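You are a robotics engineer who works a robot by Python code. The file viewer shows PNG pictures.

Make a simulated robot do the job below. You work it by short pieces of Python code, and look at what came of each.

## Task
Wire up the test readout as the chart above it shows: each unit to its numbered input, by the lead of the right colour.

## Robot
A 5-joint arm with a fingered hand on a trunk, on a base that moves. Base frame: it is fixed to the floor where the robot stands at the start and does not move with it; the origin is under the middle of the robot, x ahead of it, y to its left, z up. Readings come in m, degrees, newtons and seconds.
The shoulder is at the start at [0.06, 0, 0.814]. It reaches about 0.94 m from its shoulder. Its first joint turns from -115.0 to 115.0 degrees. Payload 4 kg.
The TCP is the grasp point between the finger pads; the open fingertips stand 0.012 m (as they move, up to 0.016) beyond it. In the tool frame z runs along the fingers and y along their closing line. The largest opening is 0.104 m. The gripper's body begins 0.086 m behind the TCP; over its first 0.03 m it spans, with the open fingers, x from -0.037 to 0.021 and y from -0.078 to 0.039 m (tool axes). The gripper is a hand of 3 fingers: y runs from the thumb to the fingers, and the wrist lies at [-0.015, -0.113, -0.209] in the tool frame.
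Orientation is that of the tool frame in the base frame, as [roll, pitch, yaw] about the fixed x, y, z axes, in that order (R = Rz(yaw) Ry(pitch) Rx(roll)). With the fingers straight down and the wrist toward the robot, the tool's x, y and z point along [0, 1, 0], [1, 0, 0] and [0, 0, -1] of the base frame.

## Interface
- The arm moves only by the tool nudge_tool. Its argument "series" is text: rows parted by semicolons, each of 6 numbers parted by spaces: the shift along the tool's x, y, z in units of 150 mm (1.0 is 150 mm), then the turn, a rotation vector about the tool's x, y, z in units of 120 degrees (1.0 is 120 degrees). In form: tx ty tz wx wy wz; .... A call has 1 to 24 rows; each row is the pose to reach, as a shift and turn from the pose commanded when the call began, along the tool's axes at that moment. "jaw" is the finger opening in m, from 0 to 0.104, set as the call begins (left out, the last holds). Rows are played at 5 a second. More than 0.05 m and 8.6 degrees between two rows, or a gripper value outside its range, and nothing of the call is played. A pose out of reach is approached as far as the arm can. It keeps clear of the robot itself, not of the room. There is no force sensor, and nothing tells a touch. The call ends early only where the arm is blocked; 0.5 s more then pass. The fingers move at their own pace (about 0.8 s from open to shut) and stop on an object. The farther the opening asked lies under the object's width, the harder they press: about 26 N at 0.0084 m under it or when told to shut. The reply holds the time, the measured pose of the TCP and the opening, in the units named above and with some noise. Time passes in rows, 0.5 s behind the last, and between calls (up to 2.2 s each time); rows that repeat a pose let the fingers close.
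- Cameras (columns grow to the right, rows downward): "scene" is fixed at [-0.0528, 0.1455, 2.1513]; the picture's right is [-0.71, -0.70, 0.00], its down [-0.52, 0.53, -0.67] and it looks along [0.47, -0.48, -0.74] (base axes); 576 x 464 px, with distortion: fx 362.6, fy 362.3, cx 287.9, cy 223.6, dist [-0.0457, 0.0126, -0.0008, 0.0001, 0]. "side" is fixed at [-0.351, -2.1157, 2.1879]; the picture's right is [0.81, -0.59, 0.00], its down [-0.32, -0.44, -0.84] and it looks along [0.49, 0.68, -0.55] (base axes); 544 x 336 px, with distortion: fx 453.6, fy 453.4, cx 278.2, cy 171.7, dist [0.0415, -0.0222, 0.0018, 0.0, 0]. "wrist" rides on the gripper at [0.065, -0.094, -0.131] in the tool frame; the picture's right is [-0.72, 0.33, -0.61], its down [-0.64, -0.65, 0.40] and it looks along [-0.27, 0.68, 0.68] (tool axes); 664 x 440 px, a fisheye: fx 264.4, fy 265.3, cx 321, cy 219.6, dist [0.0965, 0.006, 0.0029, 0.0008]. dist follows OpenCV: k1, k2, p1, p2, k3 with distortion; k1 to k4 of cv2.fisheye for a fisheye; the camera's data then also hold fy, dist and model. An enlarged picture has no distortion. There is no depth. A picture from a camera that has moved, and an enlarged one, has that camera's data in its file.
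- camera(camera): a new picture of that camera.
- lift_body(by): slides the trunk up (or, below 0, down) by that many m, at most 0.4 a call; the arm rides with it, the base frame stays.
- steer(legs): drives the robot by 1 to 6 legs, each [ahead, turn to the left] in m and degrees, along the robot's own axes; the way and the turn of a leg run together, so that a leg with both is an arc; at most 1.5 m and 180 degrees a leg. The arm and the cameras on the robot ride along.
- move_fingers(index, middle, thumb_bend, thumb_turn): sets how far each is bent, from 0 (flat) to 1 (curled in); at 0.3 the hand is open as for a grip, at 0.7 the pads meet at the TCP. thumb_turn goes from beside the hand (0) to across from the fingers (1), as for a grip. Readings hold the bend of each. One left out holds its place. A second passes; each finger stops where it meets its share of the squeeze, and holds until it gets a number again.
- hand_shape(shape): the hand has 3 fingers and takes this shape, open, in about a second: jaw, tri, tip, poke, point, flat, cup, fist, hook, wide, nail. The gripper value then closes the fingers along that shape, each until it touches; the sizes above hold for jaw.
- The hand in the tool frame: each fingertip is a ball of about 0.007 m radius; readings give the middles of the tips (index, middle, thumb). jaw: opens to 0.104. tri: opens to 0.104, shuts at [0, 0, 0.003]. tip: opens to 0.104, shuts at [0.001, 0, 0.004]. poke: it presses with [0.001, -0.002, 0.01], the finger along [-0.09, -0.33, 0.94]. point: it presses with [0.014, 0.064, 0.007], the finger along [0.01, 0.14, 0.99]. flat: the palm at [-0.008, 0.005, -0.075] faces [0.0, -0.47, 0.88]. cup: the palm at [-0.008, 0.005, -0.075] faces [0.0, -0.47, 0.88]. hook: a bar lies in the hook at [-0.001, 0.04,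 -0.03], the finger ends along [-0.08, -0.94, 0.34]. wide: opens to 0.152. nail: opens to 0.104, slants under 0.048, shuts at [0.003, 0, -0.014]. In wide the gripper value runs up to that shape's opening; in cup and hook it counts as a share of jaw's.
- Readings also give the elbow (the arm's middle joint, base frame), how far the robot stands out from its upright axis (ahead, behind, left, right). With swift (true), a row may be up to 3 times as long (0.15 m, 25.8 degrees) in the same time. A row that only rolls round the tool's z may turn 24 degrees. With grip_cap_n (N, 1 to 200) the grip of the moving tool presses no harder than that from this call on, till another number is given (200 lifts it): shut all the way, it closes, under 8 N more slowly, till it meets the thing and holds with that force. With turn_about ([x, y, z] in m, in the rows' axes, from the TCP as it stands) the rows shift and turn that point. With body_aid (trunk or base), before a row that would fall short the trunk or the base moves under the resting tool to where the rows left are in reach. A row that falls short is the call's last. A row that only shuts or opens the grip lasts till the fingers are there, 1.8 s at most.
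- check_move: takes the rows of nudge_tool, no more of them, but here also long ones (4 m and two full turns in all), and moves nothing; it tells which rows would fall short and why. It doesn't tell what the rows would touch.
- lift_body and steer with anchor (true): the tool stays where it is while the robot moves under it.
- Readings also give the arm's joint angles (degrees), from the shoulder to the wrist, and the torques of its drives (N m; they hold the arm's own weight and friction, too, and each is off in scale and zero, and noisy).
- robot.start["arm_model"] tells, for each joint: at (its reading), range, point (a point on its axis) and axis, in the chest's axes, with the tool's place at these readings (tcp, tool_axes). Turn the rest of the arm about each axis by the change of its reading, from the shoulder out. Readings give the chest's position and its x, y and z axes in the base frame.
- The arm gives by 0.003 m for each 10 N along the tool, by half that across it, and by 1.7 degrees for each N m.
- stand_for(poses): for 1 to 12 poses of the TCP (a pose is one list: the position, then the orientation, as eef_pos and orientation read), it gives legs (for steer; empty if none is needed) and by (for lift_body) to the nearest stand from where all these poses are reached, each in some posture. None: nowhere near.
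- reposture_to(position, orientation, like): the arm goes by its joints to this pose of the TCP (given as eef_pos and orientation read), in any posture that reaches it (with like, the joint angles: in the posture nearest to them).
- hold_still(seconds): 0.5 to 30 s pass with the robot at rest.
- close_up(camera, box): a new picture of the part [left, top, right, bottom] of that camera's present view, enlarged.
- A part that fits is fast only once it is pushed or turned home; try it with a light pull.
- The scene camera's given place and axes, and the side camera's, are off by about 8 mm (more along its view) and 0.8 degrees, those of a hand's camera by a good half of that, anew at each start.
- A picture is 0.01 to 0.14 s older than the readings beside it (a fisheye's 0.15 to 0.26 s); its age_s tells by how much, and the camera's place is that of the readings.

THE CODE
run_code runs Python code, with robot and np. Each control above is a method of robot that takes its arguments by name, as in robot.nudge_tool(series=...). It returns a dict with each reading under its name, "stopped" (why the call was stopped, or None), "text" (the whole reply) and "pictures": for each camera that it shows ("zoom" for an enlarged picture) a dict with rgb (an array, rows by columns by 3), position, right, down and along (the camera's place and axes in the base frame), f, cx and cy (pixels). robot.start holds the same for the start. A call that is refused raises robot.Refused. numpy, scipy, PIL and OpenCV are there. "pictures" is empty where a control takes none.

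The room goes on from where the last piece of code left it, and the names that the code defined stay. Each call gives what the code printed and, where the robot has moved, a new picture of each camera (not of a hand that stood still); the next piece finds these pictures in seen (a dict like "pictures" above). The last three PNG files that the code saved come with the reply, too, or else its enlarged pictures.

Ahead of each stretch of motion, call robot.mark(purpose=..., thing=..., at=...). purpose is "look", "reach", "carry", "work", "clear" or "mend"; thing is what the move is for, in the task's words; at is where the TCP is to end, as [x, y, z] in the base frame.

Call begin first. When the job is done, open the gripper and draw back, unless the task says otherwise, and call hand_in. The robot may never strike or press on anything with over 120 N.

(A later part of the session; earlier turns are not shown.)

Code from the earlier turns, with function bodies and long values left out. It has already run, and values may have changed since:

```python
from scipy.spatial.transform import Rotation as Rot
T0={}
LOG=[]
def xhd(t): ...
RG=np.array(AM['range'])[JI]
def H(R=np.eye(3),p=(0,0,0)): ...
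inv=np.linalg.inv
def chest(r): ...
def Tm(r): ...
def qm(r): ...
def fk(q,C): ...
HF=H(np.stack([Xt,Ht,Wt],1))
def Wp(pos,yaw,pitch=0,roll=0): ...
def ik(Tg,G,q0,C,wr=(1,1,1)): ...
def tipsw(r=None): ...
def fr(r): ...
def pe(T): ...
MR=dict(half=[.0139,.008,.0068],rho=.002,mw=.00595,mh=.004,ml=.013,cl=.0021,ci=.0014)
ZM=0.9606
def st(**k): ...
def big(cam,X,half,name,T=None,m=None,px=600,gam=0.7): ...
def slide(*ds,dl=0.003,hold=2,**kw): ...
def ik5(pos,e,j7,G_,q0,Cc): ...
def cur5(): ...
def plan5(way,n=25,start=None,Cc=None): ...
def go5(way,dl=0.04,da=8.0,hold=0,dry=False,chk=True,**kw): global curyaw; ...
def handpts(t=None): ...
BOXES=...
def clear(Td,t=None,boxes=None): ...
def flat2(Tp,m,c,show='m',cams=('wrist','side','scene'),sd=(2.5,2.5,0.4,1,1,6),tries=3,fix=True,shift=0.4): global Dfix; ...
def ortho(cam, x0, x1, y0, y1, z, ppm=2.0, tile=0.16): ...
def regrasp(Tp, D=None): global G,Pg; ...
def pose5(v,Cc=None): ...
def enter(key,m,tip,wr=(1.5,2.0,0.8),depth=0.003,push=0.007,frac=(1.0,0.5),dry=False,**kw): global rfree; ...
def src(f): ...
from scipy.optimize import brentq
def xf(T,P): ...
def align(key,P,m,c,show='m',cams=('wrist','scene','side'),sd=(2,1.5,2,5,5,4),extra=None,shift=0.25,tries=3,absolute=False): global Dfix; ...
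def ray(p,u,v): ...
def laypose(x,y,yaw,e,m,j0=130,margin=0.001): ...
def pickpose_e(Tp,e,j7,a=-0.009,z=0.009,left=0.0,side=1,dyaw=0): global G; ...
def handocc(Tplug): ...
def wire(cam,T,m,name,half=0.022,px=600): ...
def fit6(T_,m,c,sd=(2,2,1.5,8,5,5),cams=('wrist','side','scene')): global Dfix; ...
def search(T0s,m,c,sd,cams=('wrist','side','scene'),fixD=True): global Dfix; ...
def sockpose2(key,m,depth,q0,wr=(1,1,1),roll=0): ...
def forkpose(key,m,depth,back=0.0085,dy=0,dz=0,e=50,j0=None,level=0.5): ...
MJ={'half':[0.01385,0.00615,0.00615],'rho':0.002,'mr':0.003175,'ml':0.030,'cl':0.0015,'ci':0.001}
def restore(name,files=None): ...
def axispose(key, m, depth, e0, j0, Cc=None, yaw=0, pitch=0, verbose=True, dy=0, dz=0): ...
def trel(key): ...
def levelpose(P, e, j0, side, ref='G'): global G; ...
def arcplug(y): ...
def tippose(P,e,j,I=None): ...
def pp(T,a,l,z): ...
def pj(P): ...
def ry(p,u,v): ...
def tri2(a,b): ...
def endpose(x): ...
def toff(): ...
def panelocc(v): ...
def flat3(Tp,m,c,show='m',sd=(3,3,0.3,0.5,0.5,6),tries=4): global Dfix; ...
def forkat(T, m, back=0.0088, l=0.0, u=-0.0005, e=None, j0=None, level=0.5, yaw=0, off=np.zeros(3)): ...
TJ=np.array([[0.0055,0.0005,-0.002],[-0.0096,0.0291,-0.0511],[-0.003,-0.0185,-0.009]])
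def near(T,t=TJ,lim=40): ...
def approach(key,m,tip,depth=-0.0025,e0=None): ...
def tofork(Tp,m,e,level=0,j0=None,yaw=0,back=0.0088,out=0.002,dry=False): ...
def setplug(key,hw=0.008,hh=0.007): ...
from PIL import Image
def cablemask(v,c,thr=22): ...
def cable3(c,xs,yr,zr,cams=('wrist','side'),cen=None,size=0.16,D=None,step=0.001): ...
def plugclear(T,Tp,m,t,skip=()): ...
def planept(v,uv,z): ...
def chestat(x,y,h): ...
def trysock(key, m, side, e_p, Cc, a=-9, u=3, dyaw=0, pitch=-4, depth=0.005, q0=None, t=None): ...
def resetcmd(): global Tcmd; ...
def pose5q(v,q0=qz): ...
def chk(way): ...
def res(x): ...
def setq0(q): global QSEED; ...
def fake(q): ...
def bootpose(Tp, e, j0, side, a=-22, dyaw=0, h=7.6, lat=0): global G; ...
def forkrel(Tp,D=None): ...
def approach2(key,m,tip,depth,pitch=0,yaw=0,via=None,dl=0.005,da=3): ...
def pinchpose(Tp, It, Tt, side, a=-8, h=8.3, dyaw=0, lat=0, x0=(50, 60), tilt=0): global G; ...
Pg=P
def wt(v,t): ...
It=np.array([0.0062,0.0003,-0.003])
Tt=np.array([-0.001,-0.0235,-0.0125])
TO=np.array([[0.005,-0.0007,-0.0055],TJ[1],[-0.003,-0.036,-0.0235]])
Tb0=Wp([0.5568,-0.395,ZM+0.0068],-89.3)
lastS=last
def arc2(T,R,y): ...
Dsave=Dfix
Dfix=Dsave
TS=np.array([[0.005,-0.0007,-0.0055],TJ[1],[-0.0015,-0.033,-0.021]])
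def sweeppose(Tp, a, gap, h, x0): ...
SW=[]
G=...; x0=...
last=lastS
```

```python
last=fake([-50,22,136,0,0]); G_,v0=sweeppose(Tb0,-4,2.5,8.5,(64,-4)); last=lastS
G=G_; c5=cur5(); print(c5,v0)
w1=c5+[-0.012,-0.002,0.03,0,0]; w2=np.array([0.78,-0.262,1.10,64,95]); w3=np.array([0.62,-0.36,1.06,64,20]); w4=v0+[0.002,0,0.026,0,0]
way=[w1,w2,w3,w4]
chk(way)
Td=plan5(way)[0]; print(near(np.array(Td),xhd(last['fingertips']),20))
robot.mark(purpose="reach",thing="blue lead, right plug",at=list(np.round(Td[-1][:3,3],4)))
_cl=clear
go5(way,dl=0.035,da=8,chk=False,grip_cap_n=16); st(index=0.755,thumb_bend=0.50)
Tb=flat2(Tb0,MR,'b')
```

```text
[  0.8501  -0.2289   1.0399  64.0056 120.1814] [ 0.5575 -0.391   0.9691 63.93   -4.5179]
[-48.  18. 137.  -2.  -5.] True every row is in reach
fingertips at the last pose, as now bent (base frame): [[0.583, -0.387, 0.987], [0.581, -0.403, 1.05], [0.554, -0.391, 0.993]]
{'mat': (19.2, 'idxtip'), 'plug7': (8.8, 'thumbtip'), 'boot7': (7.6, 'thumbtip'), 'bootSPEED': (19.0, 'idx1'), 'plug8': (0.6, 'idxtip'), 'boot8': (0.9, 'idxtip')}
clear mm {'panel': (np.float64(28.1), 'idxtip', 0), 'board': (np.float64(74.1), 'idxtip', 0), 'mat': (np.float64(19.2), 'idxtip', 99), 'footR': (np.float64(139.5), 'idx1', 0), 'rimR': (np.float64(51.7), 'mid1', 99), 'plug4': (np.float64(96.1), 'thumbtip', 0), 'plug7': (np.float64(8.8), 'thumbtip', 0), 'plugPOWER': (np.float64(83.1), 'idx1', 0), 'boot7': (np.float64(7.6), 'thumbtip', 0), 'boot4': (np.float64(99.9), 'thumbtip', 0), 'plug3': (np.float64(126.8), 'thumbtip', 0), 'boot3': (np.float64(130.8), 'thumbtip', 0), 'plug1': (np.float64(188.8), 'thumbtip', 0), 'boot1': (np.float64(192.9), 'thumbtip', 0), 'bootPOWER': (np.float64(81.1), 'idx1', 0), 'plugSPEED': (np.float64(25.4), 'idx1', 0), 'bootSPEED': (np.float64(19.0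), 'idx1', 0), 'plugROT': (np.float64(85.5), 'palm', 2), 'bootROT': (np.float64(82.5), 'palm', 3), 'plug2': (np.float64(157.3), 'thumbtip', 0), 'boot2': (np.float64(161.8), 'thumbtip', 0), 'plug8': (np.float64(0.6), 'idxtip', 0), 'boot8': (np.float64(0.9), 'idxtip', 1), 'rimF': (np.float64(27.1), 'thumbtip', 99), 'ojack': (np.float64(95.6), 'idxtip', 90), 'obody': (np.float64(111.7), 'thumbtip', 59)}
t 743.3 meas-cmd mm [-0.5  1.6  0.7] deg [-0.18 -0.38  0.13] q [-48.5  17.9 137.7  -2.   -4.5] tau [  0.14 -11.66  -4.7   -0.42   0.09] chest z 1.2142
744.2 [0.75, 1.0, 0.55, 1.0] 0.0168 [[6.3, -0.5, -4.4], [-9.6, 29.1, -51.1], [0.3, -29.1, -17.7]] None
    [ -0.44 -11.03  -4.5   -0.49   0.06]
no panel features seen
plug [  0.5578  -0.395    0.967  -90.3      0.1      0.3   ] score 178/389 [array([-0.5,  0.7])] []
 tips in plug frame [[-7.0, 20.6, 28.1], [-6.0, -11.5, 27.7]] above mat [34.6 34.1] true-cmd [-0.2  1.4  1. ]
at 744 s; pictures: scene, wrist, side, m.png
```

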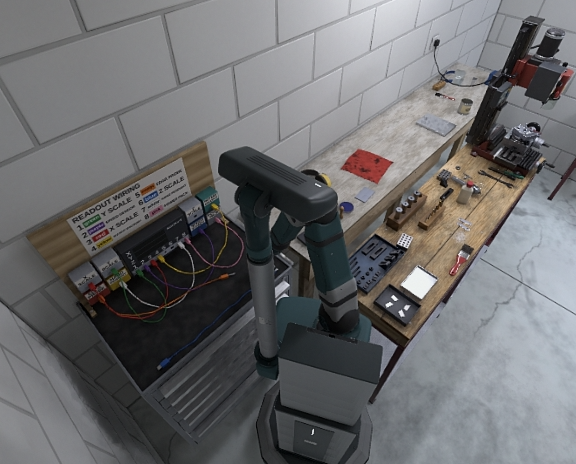

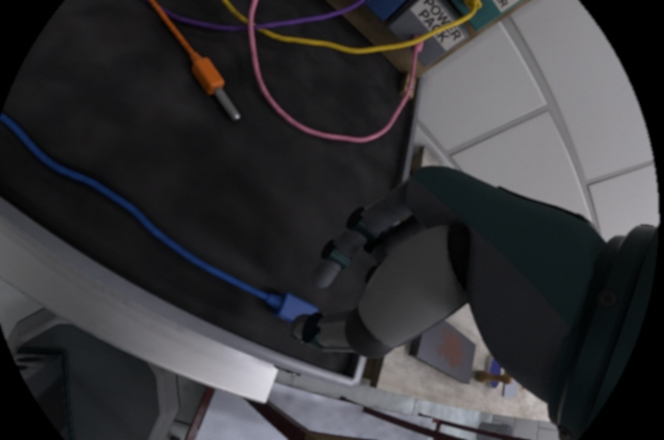

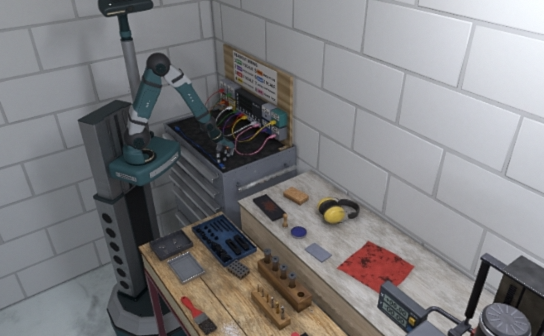

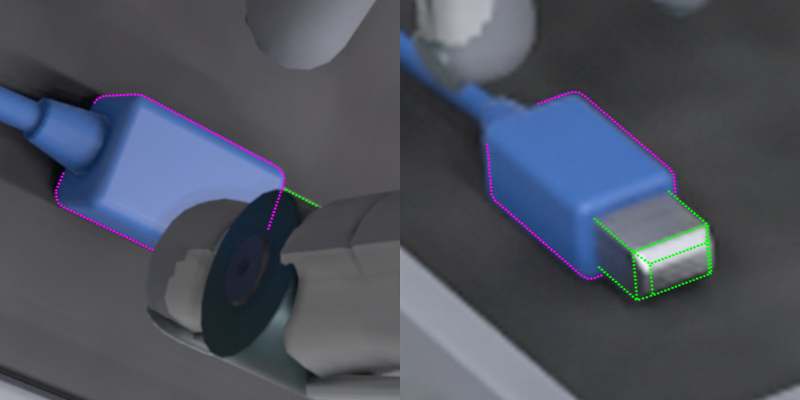

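```python
st(thumb_bend=0.45)
Tb=flat2(Tb,MR,'b',show=None)
tw=xf(Dfix,tipsw()); r_=xf(inv(Tb),tw)*1000; print(r_[[0,2]])
d=Tb[:3,:3]@np.array([-3-r_[2,0],-17.3-r_[2,1],0])/1000; d[2]=0
dz=ZM+0.0092-min(tw[0,2],tw[2,2])-0.0005
print(d,dz, near(H(p=d+[0,0,dz])@Tm(last),xhd(last['fingertips']),15))
slide(d+[0,0,dz*0.45],[0,0,dz*0.55],dl=0.007,hold=0)
Tb=flat2(Tb,MR,'b')
```

```text
745.1 [0.75, 1.0, 0.53, 1.0] 0.0218 [[6.3, -1.5, -5.9], [-9.6, 29.1, -51.1], [-0.3, -34.2, -21.0]] None
    [ -0.5  -11.07  -4.57  -0.49   0.08]
no panel features seen
plug [  0.5578  -0.3951   0.9669 -89.8     -0.1      0.5   ] score 204/430 [array([-0.7,  0.7])] []
 tips in plug frame [[-7.1, 19.2, 29.1], [-6.5, -17.4, 28.8]] above mat [35.5 34.9] true-cmd [-0.2  1.4  1. ]
[[ -7.0511  19.2319  29.0789]
 [ -6.5151 -17.3737  28.7592]]
[ 0.0001 -0.0035  0.    ] -0.026152012112456713 {'mat': (0.7, 'thumbtip'), 'rimF': (7.4, 'thumbtip')}
t 746.4 meas-cmd mm [-1.3  1.9  2.4] deg [-0.14 -0.18  0.02] q [-48.   22.6 137.4  -6.3  -4.8] tau [ -0.51 -11.89  -4.03  -0.56   0.08] chest z 1.2142
no panel features seen
plug [  0.5574  -0.3945   0.9663 -89.6      0.       1.1   ] score 173/370 [array([-0.1,  0.3])] []
 tips in plug frame [[-3.4, 18.6, 4.6], [-3.0, -18.0, 4.7]] above mat [10.7 10.1] true-cmd [-1.3  1.9  2.3]
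at 746 s; pictures: scene, wrist, side, m.png
```

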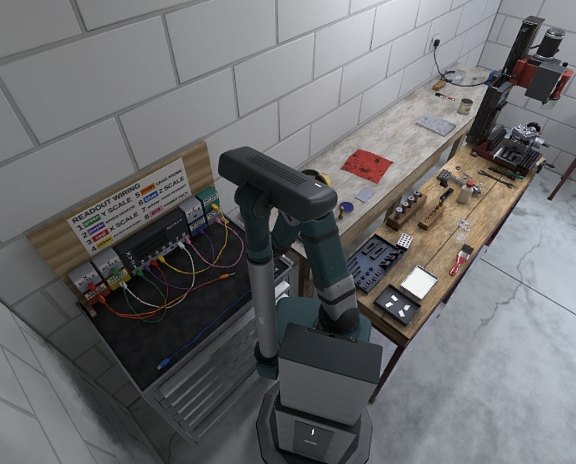

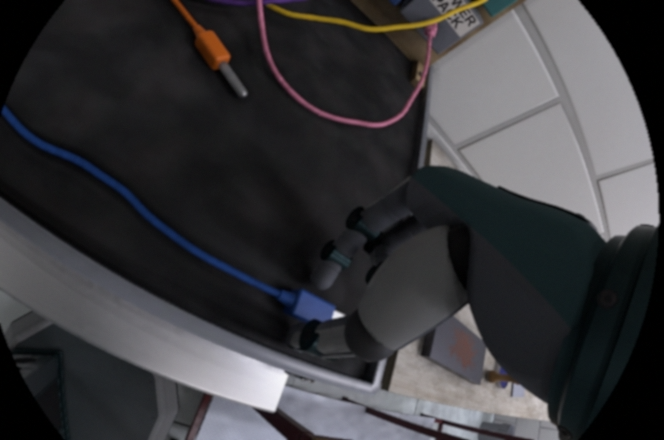

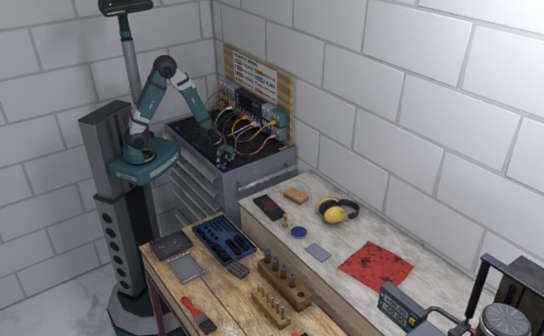

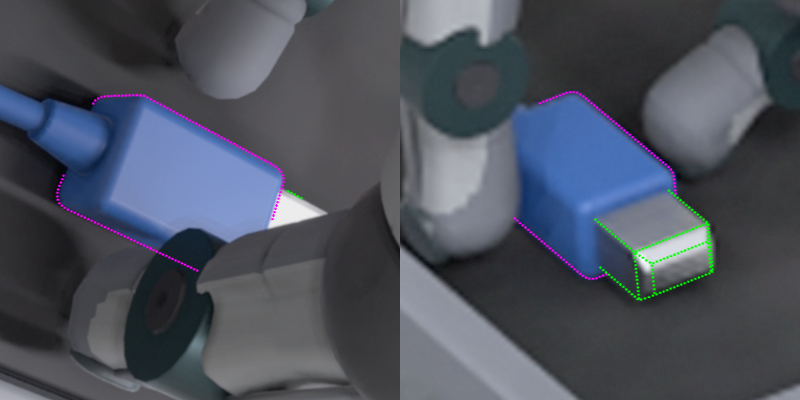

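```python
TS=xhd(last['fingertips']); TS[0]=[0.0055,-0.001,-0.0056]
def sweepway(T,R,ys,a=-3,h=8.3,off=(0,0,0)):
    global G
    x0=cur5()[3:]; W=[]
    for y in ys:
        G_,v=sweeppose(arc2(T,R,y),a,0,h,x0); x0=v[3:]; v[:3]-=off; W.append(v)
    G=G@H(p=xf(inv(G),G_[:3,3])[0]); return W
way=sweepway(Tb,0.10,[-85,-75,-65,-55],off=(-0.001,0.0008,0.0))
print(np.round(way,3))
robot.mark(purpose="work",thing="blue lead, right plug (turn it on the mat)",at=list(np.round(pose5(way[-1])[:3,3],4)))
Td=plan5(way)[0]; print(near(np.array(Td),TS,10))
go5(way,dl=0.008,da=4,chk=False)
Tg=Tm(last)@G; 
Tb=flat2(arc2(Tb,0.10,-55),MR,'b',sd=(4,4,0.4,1,1,14),tries=5)
```

```text
[[  0.57   -0.392   0.969  64.141  -9.511]
 [  0.586  -0.388   0.969  62.606 -18.192]
 [  0.602  -0.382   0.969  60.305 -26.803]
 [  0.616  -0.373   0.969  56.936 -35.48 ]]
{'mat': (-0.2, 'thumbtip'), 'rimF': (7.4, 'thumbtip')}
clear mm {'panel': (np.float64(212.5), 'mid1', 99), 'board': (np.float64(258.5), 'mid1', 99), 'mat': (np.float64(-0.2), 'thumbtip', 0), 'footR': (np.float64(212.9), 'mid1', 99), 'rimR': (np.float64(34.9), 'mid1', 0), 'plug4': (np.float64(274.1), 'palm', 99), 'plug7': (np.float64(217.5), 'palm', 99), 'plugPOWER': (np.float64(188.9), 'mid1', 92), 'boot7': (np.float64(210.5), 'palm', 99), 'boot4': (np.float64(269.9), 'palm', 99), 'plug3': (np.float64(296.7), 'palm', 99), 'boot3': (np.float64(293.2), 'palm', 99), 'plug1': (np.float64(345.7), 'palm', 99), 'boot1': (np.float64(343.4), 'palm', 99), 'bootPOWER': (np.float64(179.1), 'mid1', 90), 'plugSPEED': (np.float64(186.1), 'mid1', 99), 'bootSPEED': (np.float64(175.9), 'mid1', 99), 'plugROT': (np.float64(198.3), 'palm', 86), 'bootROT': (np.float64(189.6), 'palm', 83), 'plug2': (np.float64(320.2), 'palm', 99), 'boot2': (np.float64(317.8), 'palm',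 99), 'plug8': (np.float64(203.8), 'palm', 99), 'boot8': (np.float64(195.9), 'palm', 99), 'rimF': (np.float64(7.4), 'thumbtip', 0), 'ojack': (np.float64(39.8), 'idx1', 99), 'obody': (np.float64(65.3), 'idx1', 99)}
t 749.0 meas-cmd mm [-0.7  0.6  0.8] deg [-0.09 -0.13  0.13] q [-56.4  26.2 132.5 -11.9 -35.6] tau [ -0.86 -12.57  -4.43  -0.52   0.12] chest z 1.2142
no panel features seen
plug [  0.6191  -0.3858   0.9664 -69.8      0.1      0.7   ] score 128/309 [array([-0.5,  0.7])] []
 tips in plug frame [[-19.5, 18.6, 2.8], [-9.3, -16.6, 3.4]] above mat [8.8 9.1] true-cmd [-0.7  0.6  0.8]
at 749 s; pictures: scene, wrist, side, m.png
```

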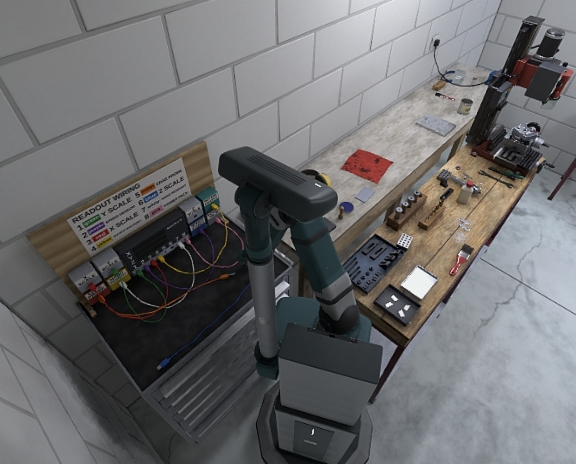

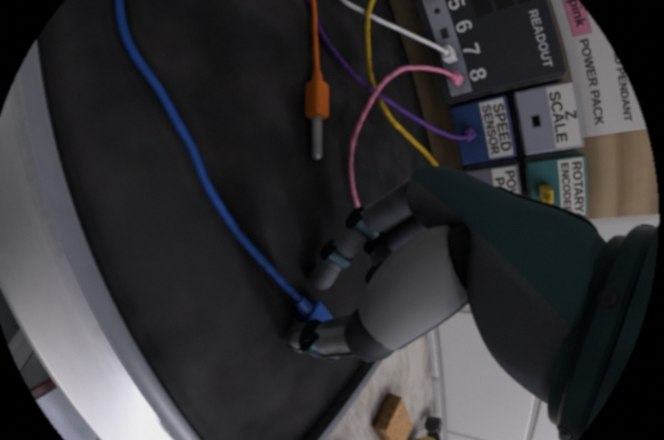

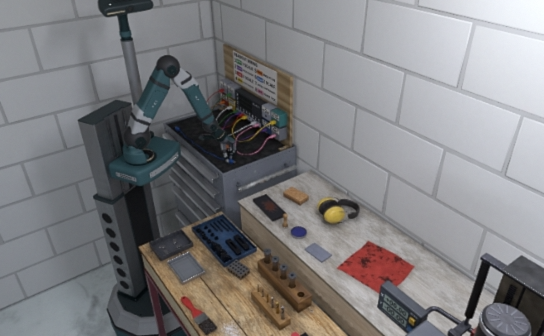

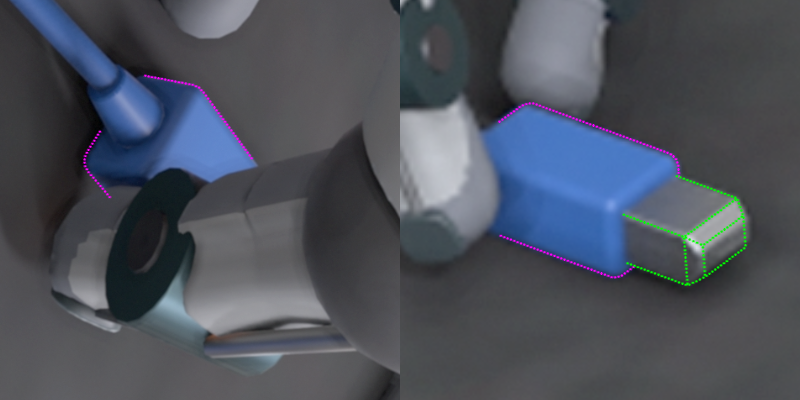

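```python
def sweepway2(T,R,ys,hy,a=5,h=8.3,off=(0,0,0),gaps=None):
    # thumb at a on the plug's right side; the hand is square to the yaw hy
    global G
    x0=cur5()[3:]; W=[]; L=np.linalg.norm(TS[0]-TS[2])*1000
    for i,(y,yh) in enumerate(zip(ys,hy)):
        P=pp(arc2(T,R,y),a,-16.3-(0 if gaps is None else gaps[i]),0); G_,v=pinchpose(Wp(P,yh),TS[0],TS[2],1,a=0,h=h,lat=L/2,x0=x0); x0=v[3:]; v[:3]-=off; W.append(v)
    return W
way=sweepway2(Tb,0.055,[-70,-60,-47],[-55,-52,-46],a=5,off=(-0.0007,0.0006,0),gaps=[1,0,0])
print(np.round(way,3))
Td=plan5(way)[0]; print(near(np.array(Td),TS,10))
import io,contextlib
def quiet(f,*a,**k):
    b=io.StringIO()
    with contextlib.redirect_stdout(b): r=f(*a,**k)
    print('\n'.join(l for l in b.getvalue().split('\n') if l and not l.startswith('clear mm'))); return r
robot.mark(purpose="work",thing="blue lead, right plug (turn it on the mat)",at=list(np.round(pose5(way[-1])[:3,3],4)))
quiet(go5,way,dl=0.007,da=4,chk=False)
Tb1=flat2(arc2(Tb,0.055,-47),MR,'b',sd=(4,4,0.4,1,1,14),tries=5)
```

```text
[[  0.62   -0.386   0.969  56.038 -37.356]
 [  0.631  -0.384   0.969  54.662 -39.951]
 [  0.643  -0.377   0.969  51.195 -45.45 ]]
{'mat': (0.3, 'thumbtip')}
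t 750.7 meas-cmd mm [-1.8  1.7  1.1] deg [0.04 0.17 0.1 ] q [-57.4  28.4 131.6 -18.6 -45.5] tau [ -0.61 -13.94  -3.79  -0.72   0.1 ] chest z 1.2142
no panel features seen
plug [  0.6418  -0.3768   0.9669 -55.2     -0.5     -0.3   ] score 140/327 [array([-0.9,  1.2])] []
 tips in plug frame [[-5.2, 18.2, 2.9], [1.4, -17.8, 3.0]] above mat [9.  9.4] true-cmd [-1.8  1.7  1.1]
at 751 s; pictures: scene, wrist, side, m.png
```

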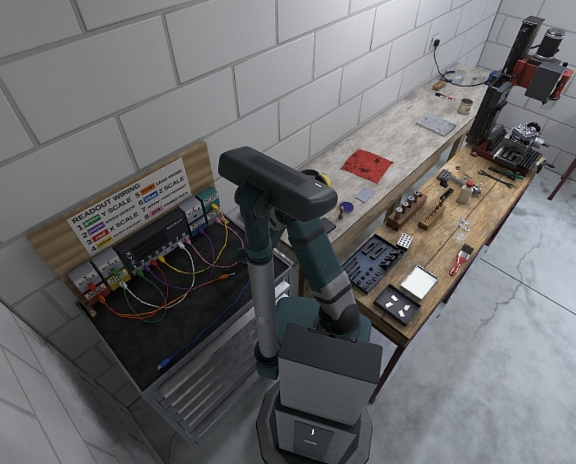

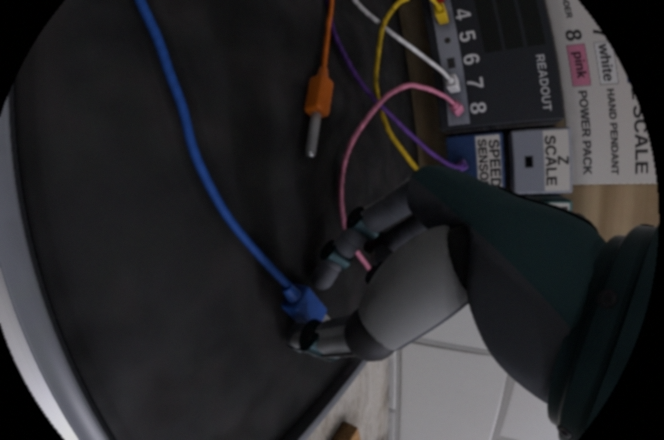

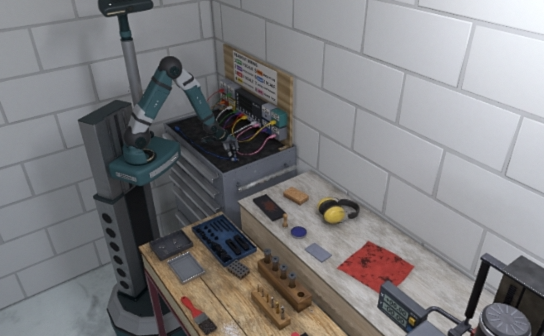

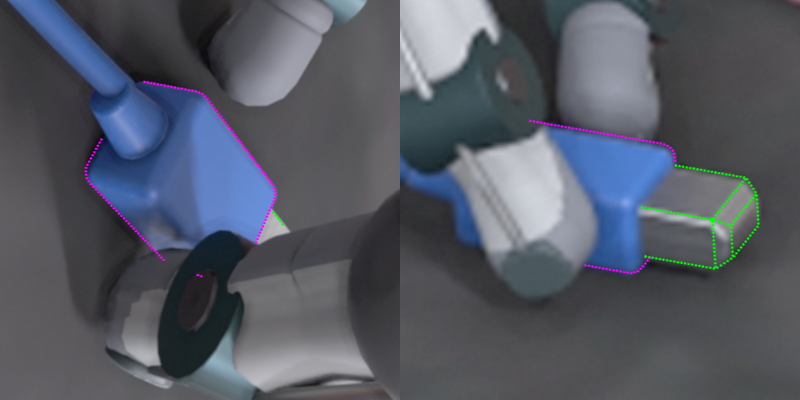

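```python
Tb=Tb1
way=sweepway2(Tb,0.08,[-47,-38],[-41,-33],a=3,off=(-0.001,0.001,0.0),h=8.5)
print(np.round(way,3))
Td=plan5(way)[0]; print(near(np.array(Td),TS,14))
print(pe(arc2(Tb,0.08,-38)))
for y in [-30,-28,-26]:
    Tq=Wp(arc2(Tb,0.08,-38)[:3,3],y); G_,v=pinchpose(Tq,It,Tt,1,a=-8,h=8.8,x0=(40,-55)); Gs=G; G=G_; T=pose5(v); G=Gs; print(y,np.round(v,3),near(T,TO,14))
```

```text
[[  0.654  -0.37    0.969  47.568 -50.071]
 [  0.663  -0.361   0.969  38.492 -58.758]]
{'mat': (0.3, 'thumbtip')}
[  0.6592  -0.3604   0.9669 -38.       0.       0.    ]
-30 [  0.652  -0.356   0.969  41.272 -53.565] {'mat': (3.7, 'thumbtip')}
-28 [  0.652  -0.357   0.969  37.081 -56.375] {'mat': (3.2, 'thumbtip')}
-26 [  0.652  -0.357   0.969  31.748 -59.485] {'mat': (2.7, 'thumbtip')}
at 751 s; pictures: none, as the robot has not moved
```

```python
robot.mark(purpose="work",thing="blue lead, right plug (turn it on the mat)",at=list(np.round(pose5(way[-1])[:3,3],4)))
quiet(go5,way,dl=0.007,da=4,chk=False)
Tb1=flat2(arc2(Tb,0.08,-41),MR,'b',sd=(4,4,0.4,1,1,14),tries=5); fr(last)
```

```text
t 752.5 meas-cmd mm [-0.9  0.7  2. ] deg [ 0.15  0.15 -0.1 ] q [-60.9  32.1 136.2 -39.7 -58.7] tau [ -0.32 -14.    -3.41  -0.71   0.11] chest z 1.2142
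no panel features seen
plug [  0.6633  -0.3632   0.9674 -42.7      0.7     -0.8   ] score 128/323 [array([-0.5,  1.2])] []
 tips in plug frame [[-7.2, 19.1, 3.4], [-0.5, -16.9, 3.5]] above mat [10.  10.5] true-cmd [-0.9  0.7  2. ]
752.5 [0.75, 1.0, 0.52, 1.0] 0.0218 [[6.3, -1.5, -5.9], [-9.6, 29.1, -51.1], [-0.3, -34.2, -21.0]] None
at 753 s; pictures: scene, wrist, side, m.png
```

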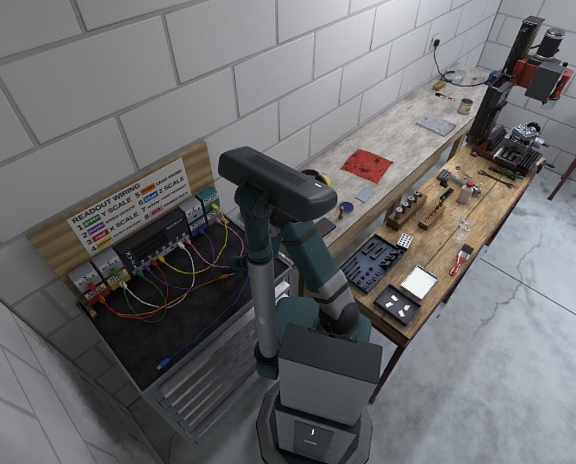

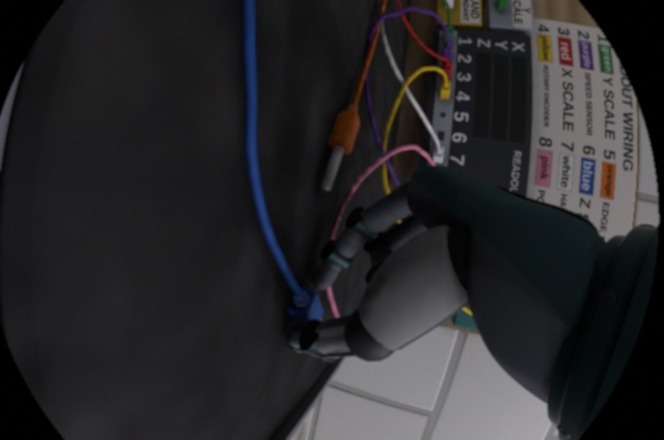

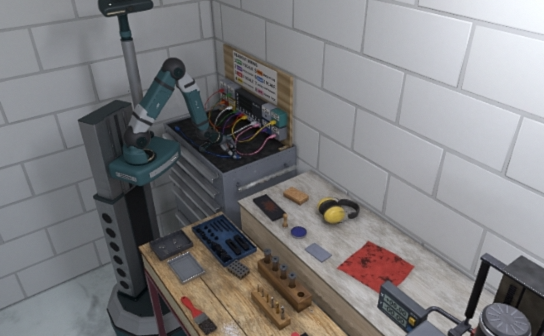

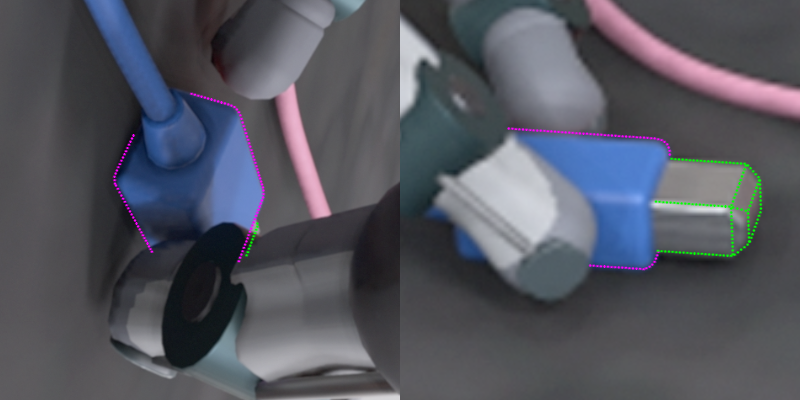

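```python
Tb=Tb1
def showpinch(Tp,dy,a=-7,h=8.6,lat=0,side=1,x0=(40,-55),It_=None,Tt_=None):
    global G
    It_=It if It_ is None else It_; Tt_=Tt if Tt_ is None else Tt_
    G_,v=pinchpose(Tp,It_,Tt_,side,a=a,h=h,dyaw=dy,lat=lat,x0=x0); Gs=G; G=G_; T=pose5(v); G=Gs
    f=lambda t: np.round(np.c_[xf(inv(Tp)@T@HF,np.array(t))[:,:2],xf(T@HF,np.array(t))[:,2]-ZM]*1000,1).tolist()
    print(np.round(v,4),'closed',f([It_,Tt_]),'open',f(xhd(last['fingertips'])[[0,2]]),near(T,xhd(last['fingertips']),12)); return G_,v
for dy in [10,12,13.5,15]: showpinch(Tb,dy,lat=3)
print(cur5(),toff())
```

```text
[  0.6602  -0.3562   0.9692  45.7881 -50.0382] closed [[-9.3, 16.1, 8.6], [-4.7, -10.1, 8.6]] open [[-10.7, 13.2, 9.8], [-8.1, -23.3, 9.5]] {'mat': (1.5, 'thumbtip')}
[  0.6602  -0.3562   0.9692  42.6338 -52.5691] closed [[-9.8, 16.0, 8.6], [-4.2, -10.0, 8.6]] open [[-11.1, 13.1, 9.7], [-7.3, -23.3, 9.2]] {'mat': (1.2, 'thumbtip')}
[  0.6602  -0.3562   0.9692  39.8476 -54.5694] closed [[-10.1, 15.9, 8.6], [-3.9, -10.0, 8.6]] open [[-11.4, 12.9, 9.6], [-6.6, -23.3, 8.9]] {'mat': (0.9, 'thumbtip')}
[  0.6602  -0.3562   0.9692  36.5835 -56.6904] closed [[-10.5, 15.8, 8.6], [-3.6, -9.9, 8.6]] open [[-11.7, 12.8, 9.5], [-5.9, -23.3, 8.5]] {'mat': (0.5, 'thumbtip')}
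[  0.6626  -0.3606   0.9691  38.4908 -58.7556] [-0.0009  0.0007  0.002 ]
at 753 s; pictures: none, as the robot has not moved
```

```python
G_,v=showpinch(Tb,13,a=-6.3,lat=7.8,h=7.8); G=G_; v[:3]-=[-0.0003,0.0005,0]
robot.mark(purpose="reach",thing="blue lead, right plug",at=list(np.round(pose5(v)[:3,3],4)))
quiet(go5,[v],dl=0.004,da=2.5,chk=False,grip_cap_n=17)
Tb=flat2(Tb,MR,'b',sd=(3,3,0.4,1,1,8),tries=3)
```

```text
[  0.6639  -0.3532   0.9684  41.5415 -53.3768] closed [[-9.3, 20.8, 7.8], [-3.3, -5.2, 7.8]] open [[-10.6, 17.8, 8.9], [-6.1, -18.5, 8.2]] {'mat': (0.2, 'thumbtip')}
t 753.8 meas-cmd mm [-1.3  1.3  0.5] deg [-0.06  0.1   0.25] q [-60.6  30.6 135.4 -34.5 -53.5] tau [ -0.89 -13.07  -3.63  -0.81   0.14] chest z 1.2142
no panel features seen
plug [  0.6632  -0.3637   0.9678 -43.8      0.5     -1.1   ] score 140/319 [array([-0.6,  1.3])] []
 tips in plug frame [[-12.4, 17.9, 2.4], [-7.2, -18.4, 1.2]] above mat [9.4 8.8] true-cmd [-1.3  1.2  0.5]
at 754 s; pictures: scene, wrist, side, m.png
```

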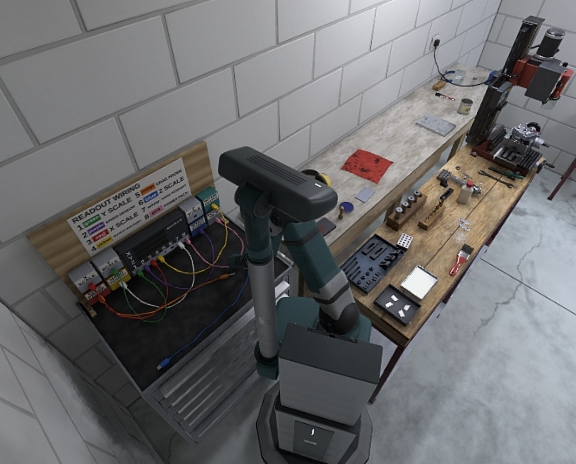

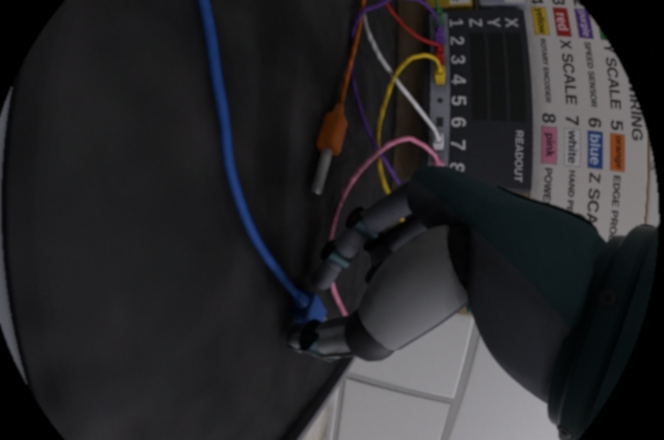

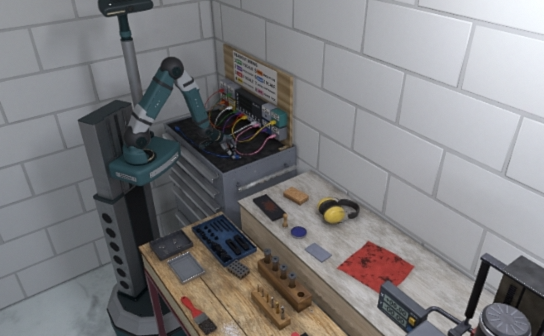

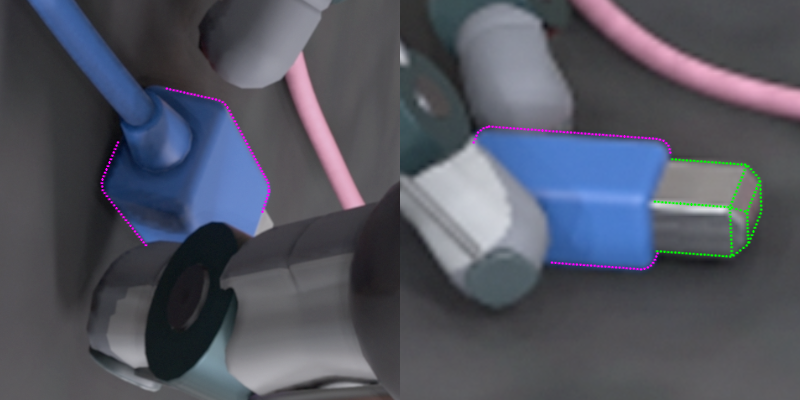

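```python
d=Tb[:3,0]*0.0035; d[2]=0.0002
slide(d,dl=0.004,hold=0); st(index=0.755,thumb_bend=0.655)
Tb1=flat2(Tb,MR,'b',sd=(3,3,0.8,3,3,10),tries=4)
```

```text
t 754.3 meas-cmd mm [-0.3  2.6  0.6] deg [-0.14  0.04 -0.05] q [-60.5  30.8 135.  -34.2 -53.6] tau [ -0.19 -13.21  -3.66  -0.71   0.05] chest z 1.2142
755.6 [0.73, 1.0, 0.68, 1.0] 0.0097 [[4.0, 0.5, -0.7], [-9.6, 29.1, -51.1], [-2.4, -20.5, -10.2]] None
    [ -0.77 -12.72  -3.7   -0.74   0.14]
no panel features seen
plug [  0.6734  -0.3567   0.9666 -32.5      1.9     -4.3   ] score 113/291 [array([0.1, 0.6])] []
 tips in plug frame [[-5.5, 12.3, 3.7], [-5.1, -11.6, 2.7]] above mat [8.9 9.7] true-cmd [-0.7  2.5  1. ]
at 756 s; pictures: scene, wrist, side, m.png
```

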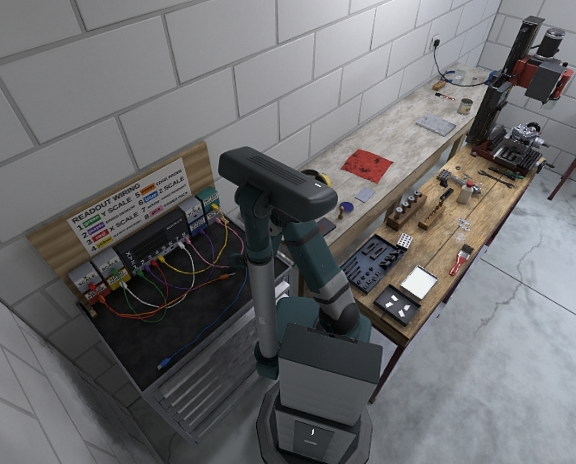

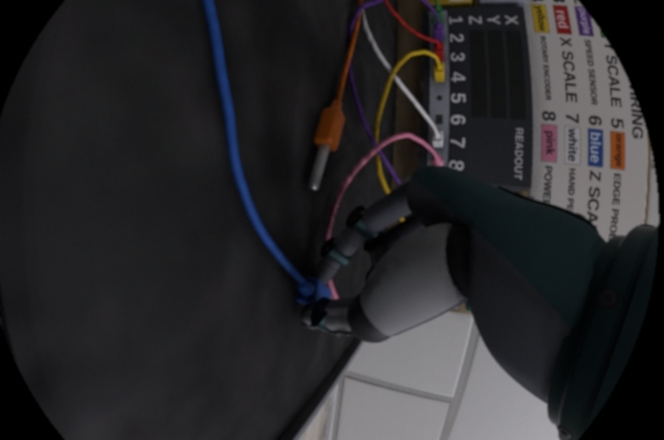

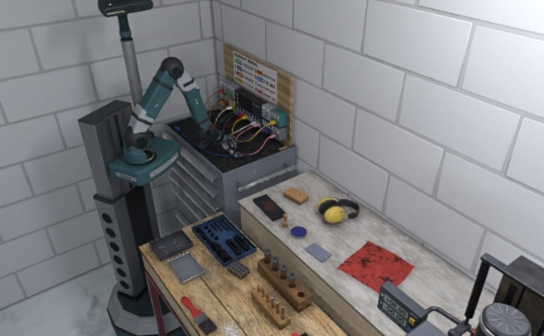

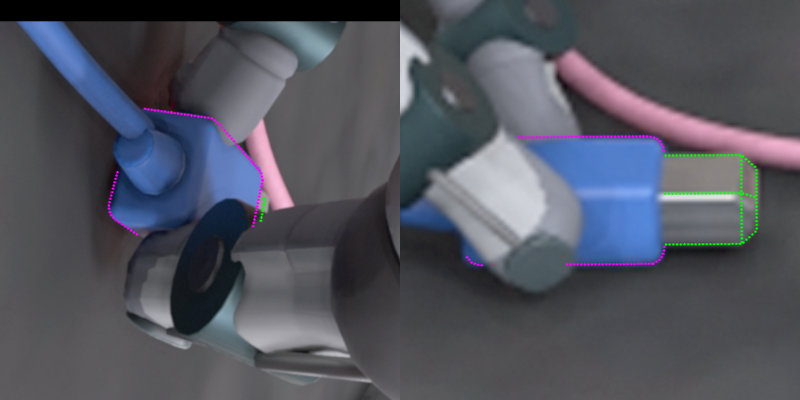

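```python
Tb=Tb1; regrasp(Tb,Dfix)
v6,T6=None,None
b=io.StringIO()
with contextlib.redirect_stdout(b): v6,T6=sockpose2('6',MR,-0.012,[-77,43,93,-7,-63])
print(b.getvalue()[:220]); tl=xhd(last['fingertips'])
print(near(T6,tl,20)); print(near(H(p=[0.017,0,0])@T6,tl,14)); print(near(H(p=[0.025,0,0])@T6,tl,14)); print(cur5())
o=ortho('side',0.52,0.90,-0.47,0.2,ZM+0.006,ppm=1.6); Image.fromarray(o).save('o.png')
```

```text
w in plug frame [ 0.662  0.434 -0.611] pinch a,u [-5.3  3.2]
[  0.8487  -0.1684   1.0316  39.015  -61.4982] q [-77.4  41.   97.6  -9.7 -61.5] plug [  0.854   -0.1699   1.0288 -10.4     -3.2     -8.4   ] {'panel': (28.9, 'mid1'), 'board': (74.9, 'mid1'), 'mat': (62.7, 'idxtip'), 'p
{'plug4': (10.9, 'idx2'), 'plug7': (16.9, 'thumbtip'), 'boot7': (15.3, 'thumbtip'), 'boot4': (8.0, 'idx2')}
{'panel': (11.9, 'mid1'), 'plug4': (1.7, 'idx2'), 'plug7': (9.9, 'thumbtip'), 'boot4': (7.1, 'idx1')}
{'panel': (3.9, 'mid1'), 'plug4': (1.7, 'idx2'), 'plug7': (9.5, 'thumbtip'), 'boot4': (8.4, 'idx1')}
[  0.6699  -0.3563   0.9689  41.5418 -53.5748]
at 756 s; pictures: o.png
```

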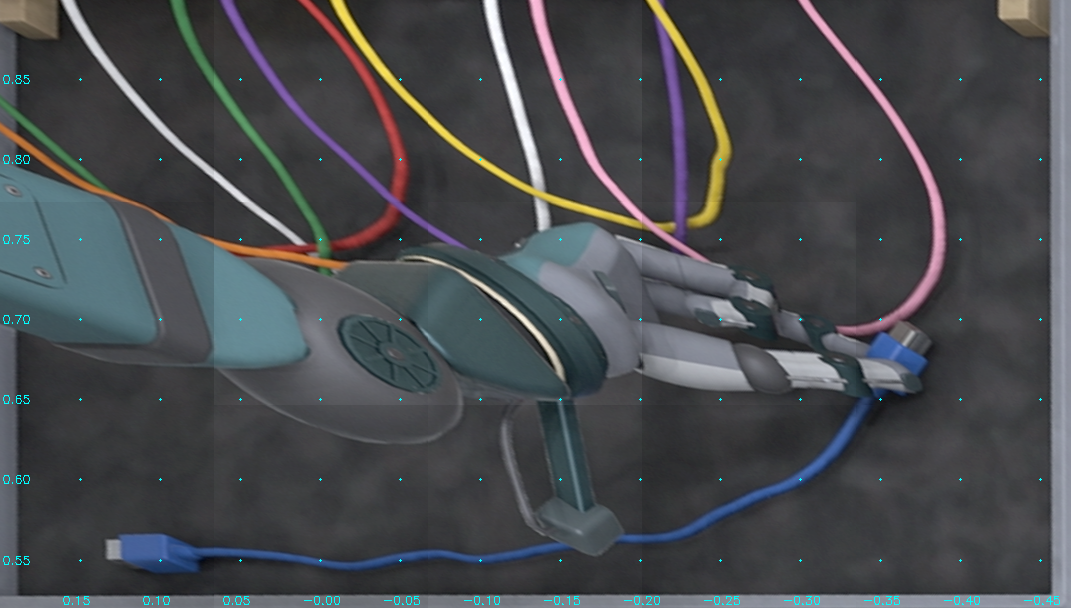

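```python
c5=cur5()
def lev(e,tl,P):
    f=lambda j:np.diff(xf(pose5([*P,e,j])@HF,tl[[2,0]]),axis=0)[0,2]
    return np.r_[P,e,brentq(f,-90,-20)]
print(np.diff(xf(Tm(last)@HF,tl[[2,0]]),axis=0))
for e in [41.5,36,32,28,24]:
    v=lev(e,tl,c5[:3]); T=pose5(v); q,_=ik5(v[:3],v[3],v[4],G,qm(last),chest(last))
    l=np.diff(xf(T@HF,tl[[2,0]]),axis=0)[0]; yaw=np.degrees(np.arctan2(l[1],l[0]))-90
    P_,R_,N_=handpts(tl); W=xf(T@HF,P_); hs={}
    for w,r,n in zip(W,R_,N_): hs[n]=min(hs.get(n,9),w[2]-r-ZM)
    Gn=inv(T)@Wp(v[:3],yaw); Gt=Gn@Pg@H(p=[0.0269,0,0])
    out=[]
    for wr in [(1,1,1),(1.5,2,0.8)]:
        q6,er,an=ik(Wp(T0['6']+[0.005,0,0],0),Gt,np.array([-77,43,93,-7,-63.]),chest(last),wr); T6=fk(q6,chest(last)); out.append(pe(T6@Gn@Pg)[3:].tolist())
    print(e,np.round(v[4],1),np.round(q),'yaw',round(yaw,1),{k:round(float(x)*1000) for k,x in hs.items() if x<0.05},near(T,tl,15),out,near(T6,tl,10))
```

```text
[[ 0.0124  0.0204 -0.0008]]
41.5 -50.7 [-60.  31. 135. -34. -51.] yaw -33.7 {'thumbtip': 0, 'thumb2': 15, 'thumb1': 37, 'thumb0': 43, 'idxtip': 1, 'idx2': 7, 'idx1': 23, 'midtip': 41, 'mid2': 33, 'mid1': 32} {'mat': (0.3, 'thumbtip')} [[-8.8, -2.9, -8.1], [-13.8, -1.1, -3.4]] {'panel': (6.1, 'mid1'), 'plug4': (4.5, 'idx2')}
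36 -54.8 [-60.  33. 137. -44. -55.] yaw -30.7 {'thumbtip': 0, 'thumb2': 13, 'thumb1': 33, 'thumb0': 37, 'idxtip': 1, 'idx2': 7, 'idx1': 22, 'midtip': 40, 'mid2': 33, 'mid1': 32, 'cam': 46} {'mat': (0.3, 'thumbtip')} [[-8.8, -2.3, -6.6], [-12.4, -0.8, -2.5]] {'plug4': (5.1, 'idx2')}
32 -57.5 [-61.  35. 139. -52. -57.] yaw -29.0 {'thumbtip': 0, 'thumb2': 12, 'thumb1': 29, 'thumb0': 33, 'idxtip': 1, 'idx2': 7, 'idx1': 21, 'midtip': 38, 'mid2': 33, 'mid1': 32, 'palm': 48, 'cam': 33} {'mat': (0.3, 'thumbtip')} [[-8.8, -2.0, -5.6], [-11.4, -0.6, -2.0]] {'plug4': (5.3, 'idx2')}
28 -59.8 [-61.  37. 140. -59. -60.] yaw -27.7 {'thumbtip': 0, 'thumb2': 10, 'thumb1': 26, 'thumb0': 29, 'idxtip': 1, 'idx2': 7, 'idx1': 20, 'midtip': 37, 'mid2': 33, 'mid1': 32, 'palm': 44, 'cam': 20} {'mat': (0.3, 'thumbtip'), 'rimF': (4.4, 'cam'), 'ojack': (14.9, 'idx1')} [[-8.6, -1.7, -4.7], [-10.6, -0.5, -1.6]] {'plug4': (5.1, 'idx2'), 'plug7': (9.6, 'thumbtip')}
24 -62.0 [-61.  40. 141. -67. -62.] yaw -26.5 {'thumbtip': 0, 'thumb2': 9, 'thumb1': 22, 'thumb0': 25, 'idxtip': 1, 'idx2': 6, 'idx1': 19, 'midtip': 35, 'mid2': 32, 'mid1': 31, 'palm': 39, 'cam': 8} {'mat': (0.3, 'thumbtip'), 'rimF': (-8.3, 'cam'), 'ojack': (13.0, 'idx1')} [[-8.5, -1.4, -3.9], [-9.9, -0.4, -1.3]] {'plug4': (5.1, 'idx2'), 'plug7': (9.2, 'thumbtip'), 'boot4': (9.8, 'idx1')}
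at 756 s; pictures: none, as the robot has not moved
```

```python
b=io.StringIO()
with contextlib.redirect_stdout(b): v6,T6=sockpose2('6',MR,-0.014,[-77,43,93,-7,-63],wr=(1.5,2,0.8))
print(b.getvalue()[:150]); c5=cur5()
way=[c5+[-0.002,0.002,0.03,0,0],np.r_[0.70,-0.30,1.065,c5[3],c5[4]],np.r_[0.785,-0.19,1.065,v6[3],v6[4]],v6+[-0.012,0.001,0.008,0,0],v6+[0,0,0.001,0,0]]
chk(way); print(near(np.array(plan5(way)[0][20:]),tl,20))
robot.mark(purpose="carry",thing="blue lead, right plug to input 6",at=list(np.round(pose5(v6)[:3,3],4)))
quiet(go5,way,dl=0.02,da=5,chk=False,hold=1); fr(last)
T,tip,Pn=align('6',Pg,MR,'b',sd=(2.5,1.5,2,6,8,5),tries=4)
```

```text
[  0.8473  -0.1661   1.0328  38.3478 -54.4223] q [-77.2  40.7  97.7 -10.1 -54.4] plug [  0.8525  -0.1677   1.0297 -15.2     -1.2     -3.2   ] {'panel'
[-77.  41.  98. -10. -54.] True every row is in reach
fingertips at the last pose, as now bent (base frame): [[0.849, -0.152, 1.035], [0.824, -0.143, 1.087], [0.842, -0.176, 1.034]]
{'plug4': (11.4, 'idx2'), 'boot7': (18.3, 'thumbtip'), 'boot4': (11.7, 'idx2')}
t 760.0 meas-cmd mm [-1.6  1.9  0.6] deg [-0.18  0.04  0.28] q [-77.3  40.6  97.7  -9.8 -54.6] tau [ -0.19 -19.22  -6.86  -0.77   0.11] chest z 1.2142
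760.0 [0.73, 1.0, 0.62, 1.0] 0.0098 [[11.1, 1.9, 0.3], [-9.6, 29.1, -51.1], [-0.9, -18.4, -9.3]] None
wristfix [-0.85  0.84 -0.3   0.08 -0.02  0.31] d7(0.1,0.5) d8(-0.1,-0.2) d2(-0.0,-0.0) d1(0.1,-0.0) xz(-0.2,-0.2)
tip-socket mm [-15.3   8.6  -3.4] ypr [ -8.7   3.7 -14.4] score 109/259 in G [  0.005    0.003   -0.0056   6.2      4.5    -11.    ] others []
at 760 s; pictures: scene, wrist, side, m.png
```

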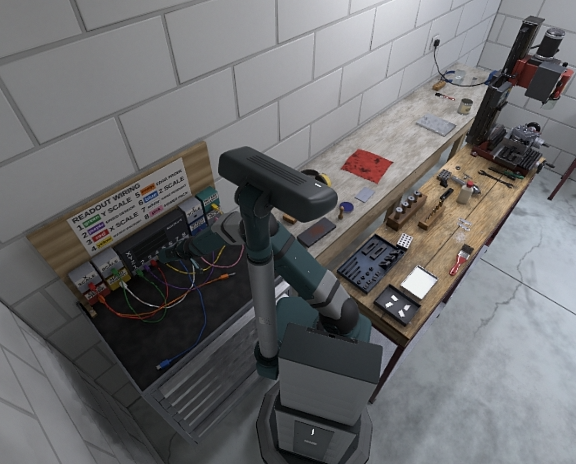

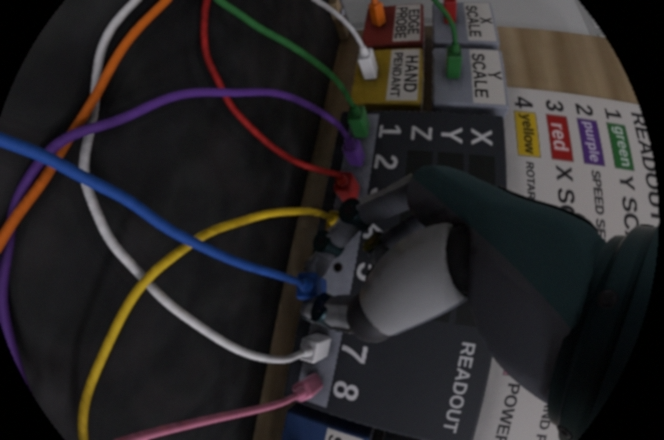

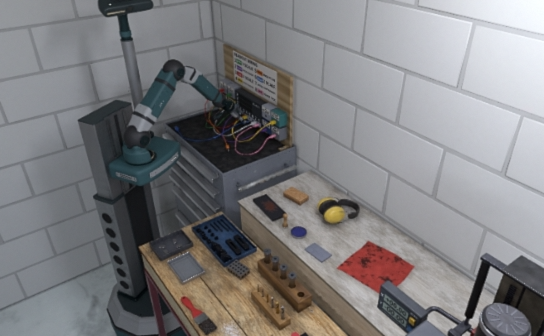

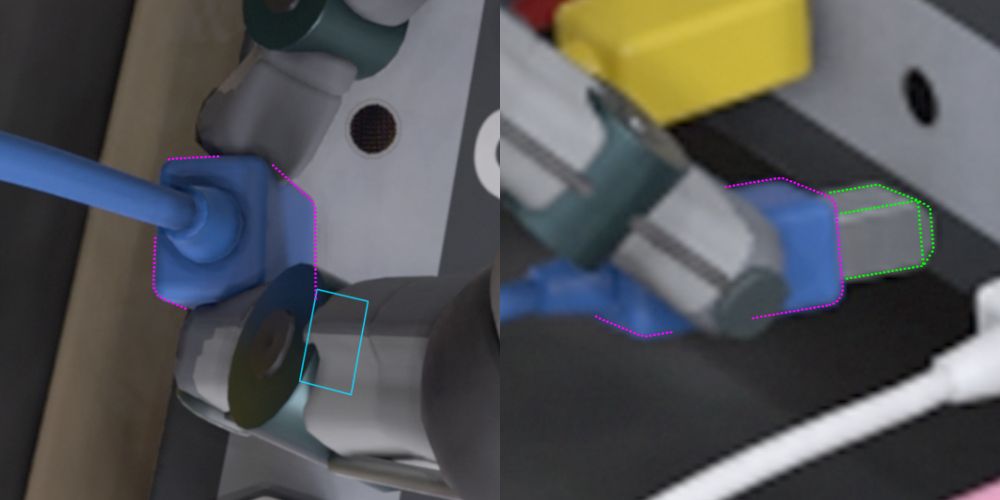

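```python
Pg=Pn
T,tip,Pn=align('6',Pg,MR,'b',sd=(2.5,1.5,2,5,6,5),tries=5); Pg=Pn
print(np.round(xf(inv(G@Pg),np.array(last['fingertips']))*1000,1).tolist())
for r in LOG[-4:]: fr(r)
for wr in [(1,1,1),(1.5,2,0.8),(2.5,2,0.8)]: enter('6',MR,tip,wr=wr,dry=True)
big('side',T[:3,3],0.035,'b1',px=600); big('wrist',T[:3,3],0.035,'b2',px=600)
```

```text
wristfix [-0.87  0.85 -0.29  0.08 -0.03  0.31] d7(0.1,0.5) d8(-0.1,-0.2) d2(-0.0,-0.0) d1(0.1,-0.0) xz(-0.2,-0.2)
tip-socket mm [-15.1   9.   -3.6] ypr [ -8.1   3.8 -14.6] score 123/261 in G [  0.0051   0.0031  -0.0056   6.9      4.6    -11.2   ] others []
[[-8.6, 13.4, 3.8], [-34.8, 0.4, 58.2], [-7.4, -12.0, 1.9]]
753.8 [0.75, 1.0, 0.52, 1.0] 0.0218 [[6.3, -1.5, -5.9], [-9.6, 29.1, -51.1], [-0.3, -34.2, -21.0]] None
754.3 [0.75, 1.0, 0.52, 1.0] 0.0218 [[6.3, -1.5, -5.9], [-9.6, 29.1, -51.1], [-0.3, -34.2, -21.0]] None
755.6 [0.73, 1.0, 0.68, 1.0] 0.0097 [[4.0, 0.5, -0.7], [-9.6, 29.1, -51.1], [-2.4, -20.5, -10.2]] None
760.0 [0.73, 1.0, 0.62, 1.0] 0.0098 [[11.1, 1.9, 0.3], [-9.6, 29.1, -51.1], [-0.9, -18.4, -9.3]] None
cmd-true [ 2.4 -3.  -0.4] e,j7 [ 37.5 -55.4] entry ypr [ -9.    2.7 -14.8] shift mm -5.2 -0.8 clear at end (np.float64(2.1), 'mid1', 0)
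cmd-true [ 2.4 -3.  -0.4] e,j7 [ 37.3 -51.1] entry ypr [-11.6   4.  -11.7] shift mm -6.7 -1.2 clear at end (np.float64(-0.2), 'mid1', 0)
cmd-true [ 2.4 -3.  -0.4] e,j7 [ 37.3 -54.9] entry ypr [ -9.3   2.7 -14.4] shift mm -5.4 -0.8 clear at end (np.float64(1.9), 'mid1', 0)
at 760 s; pictures: m.png, b1.png, b2.png
```

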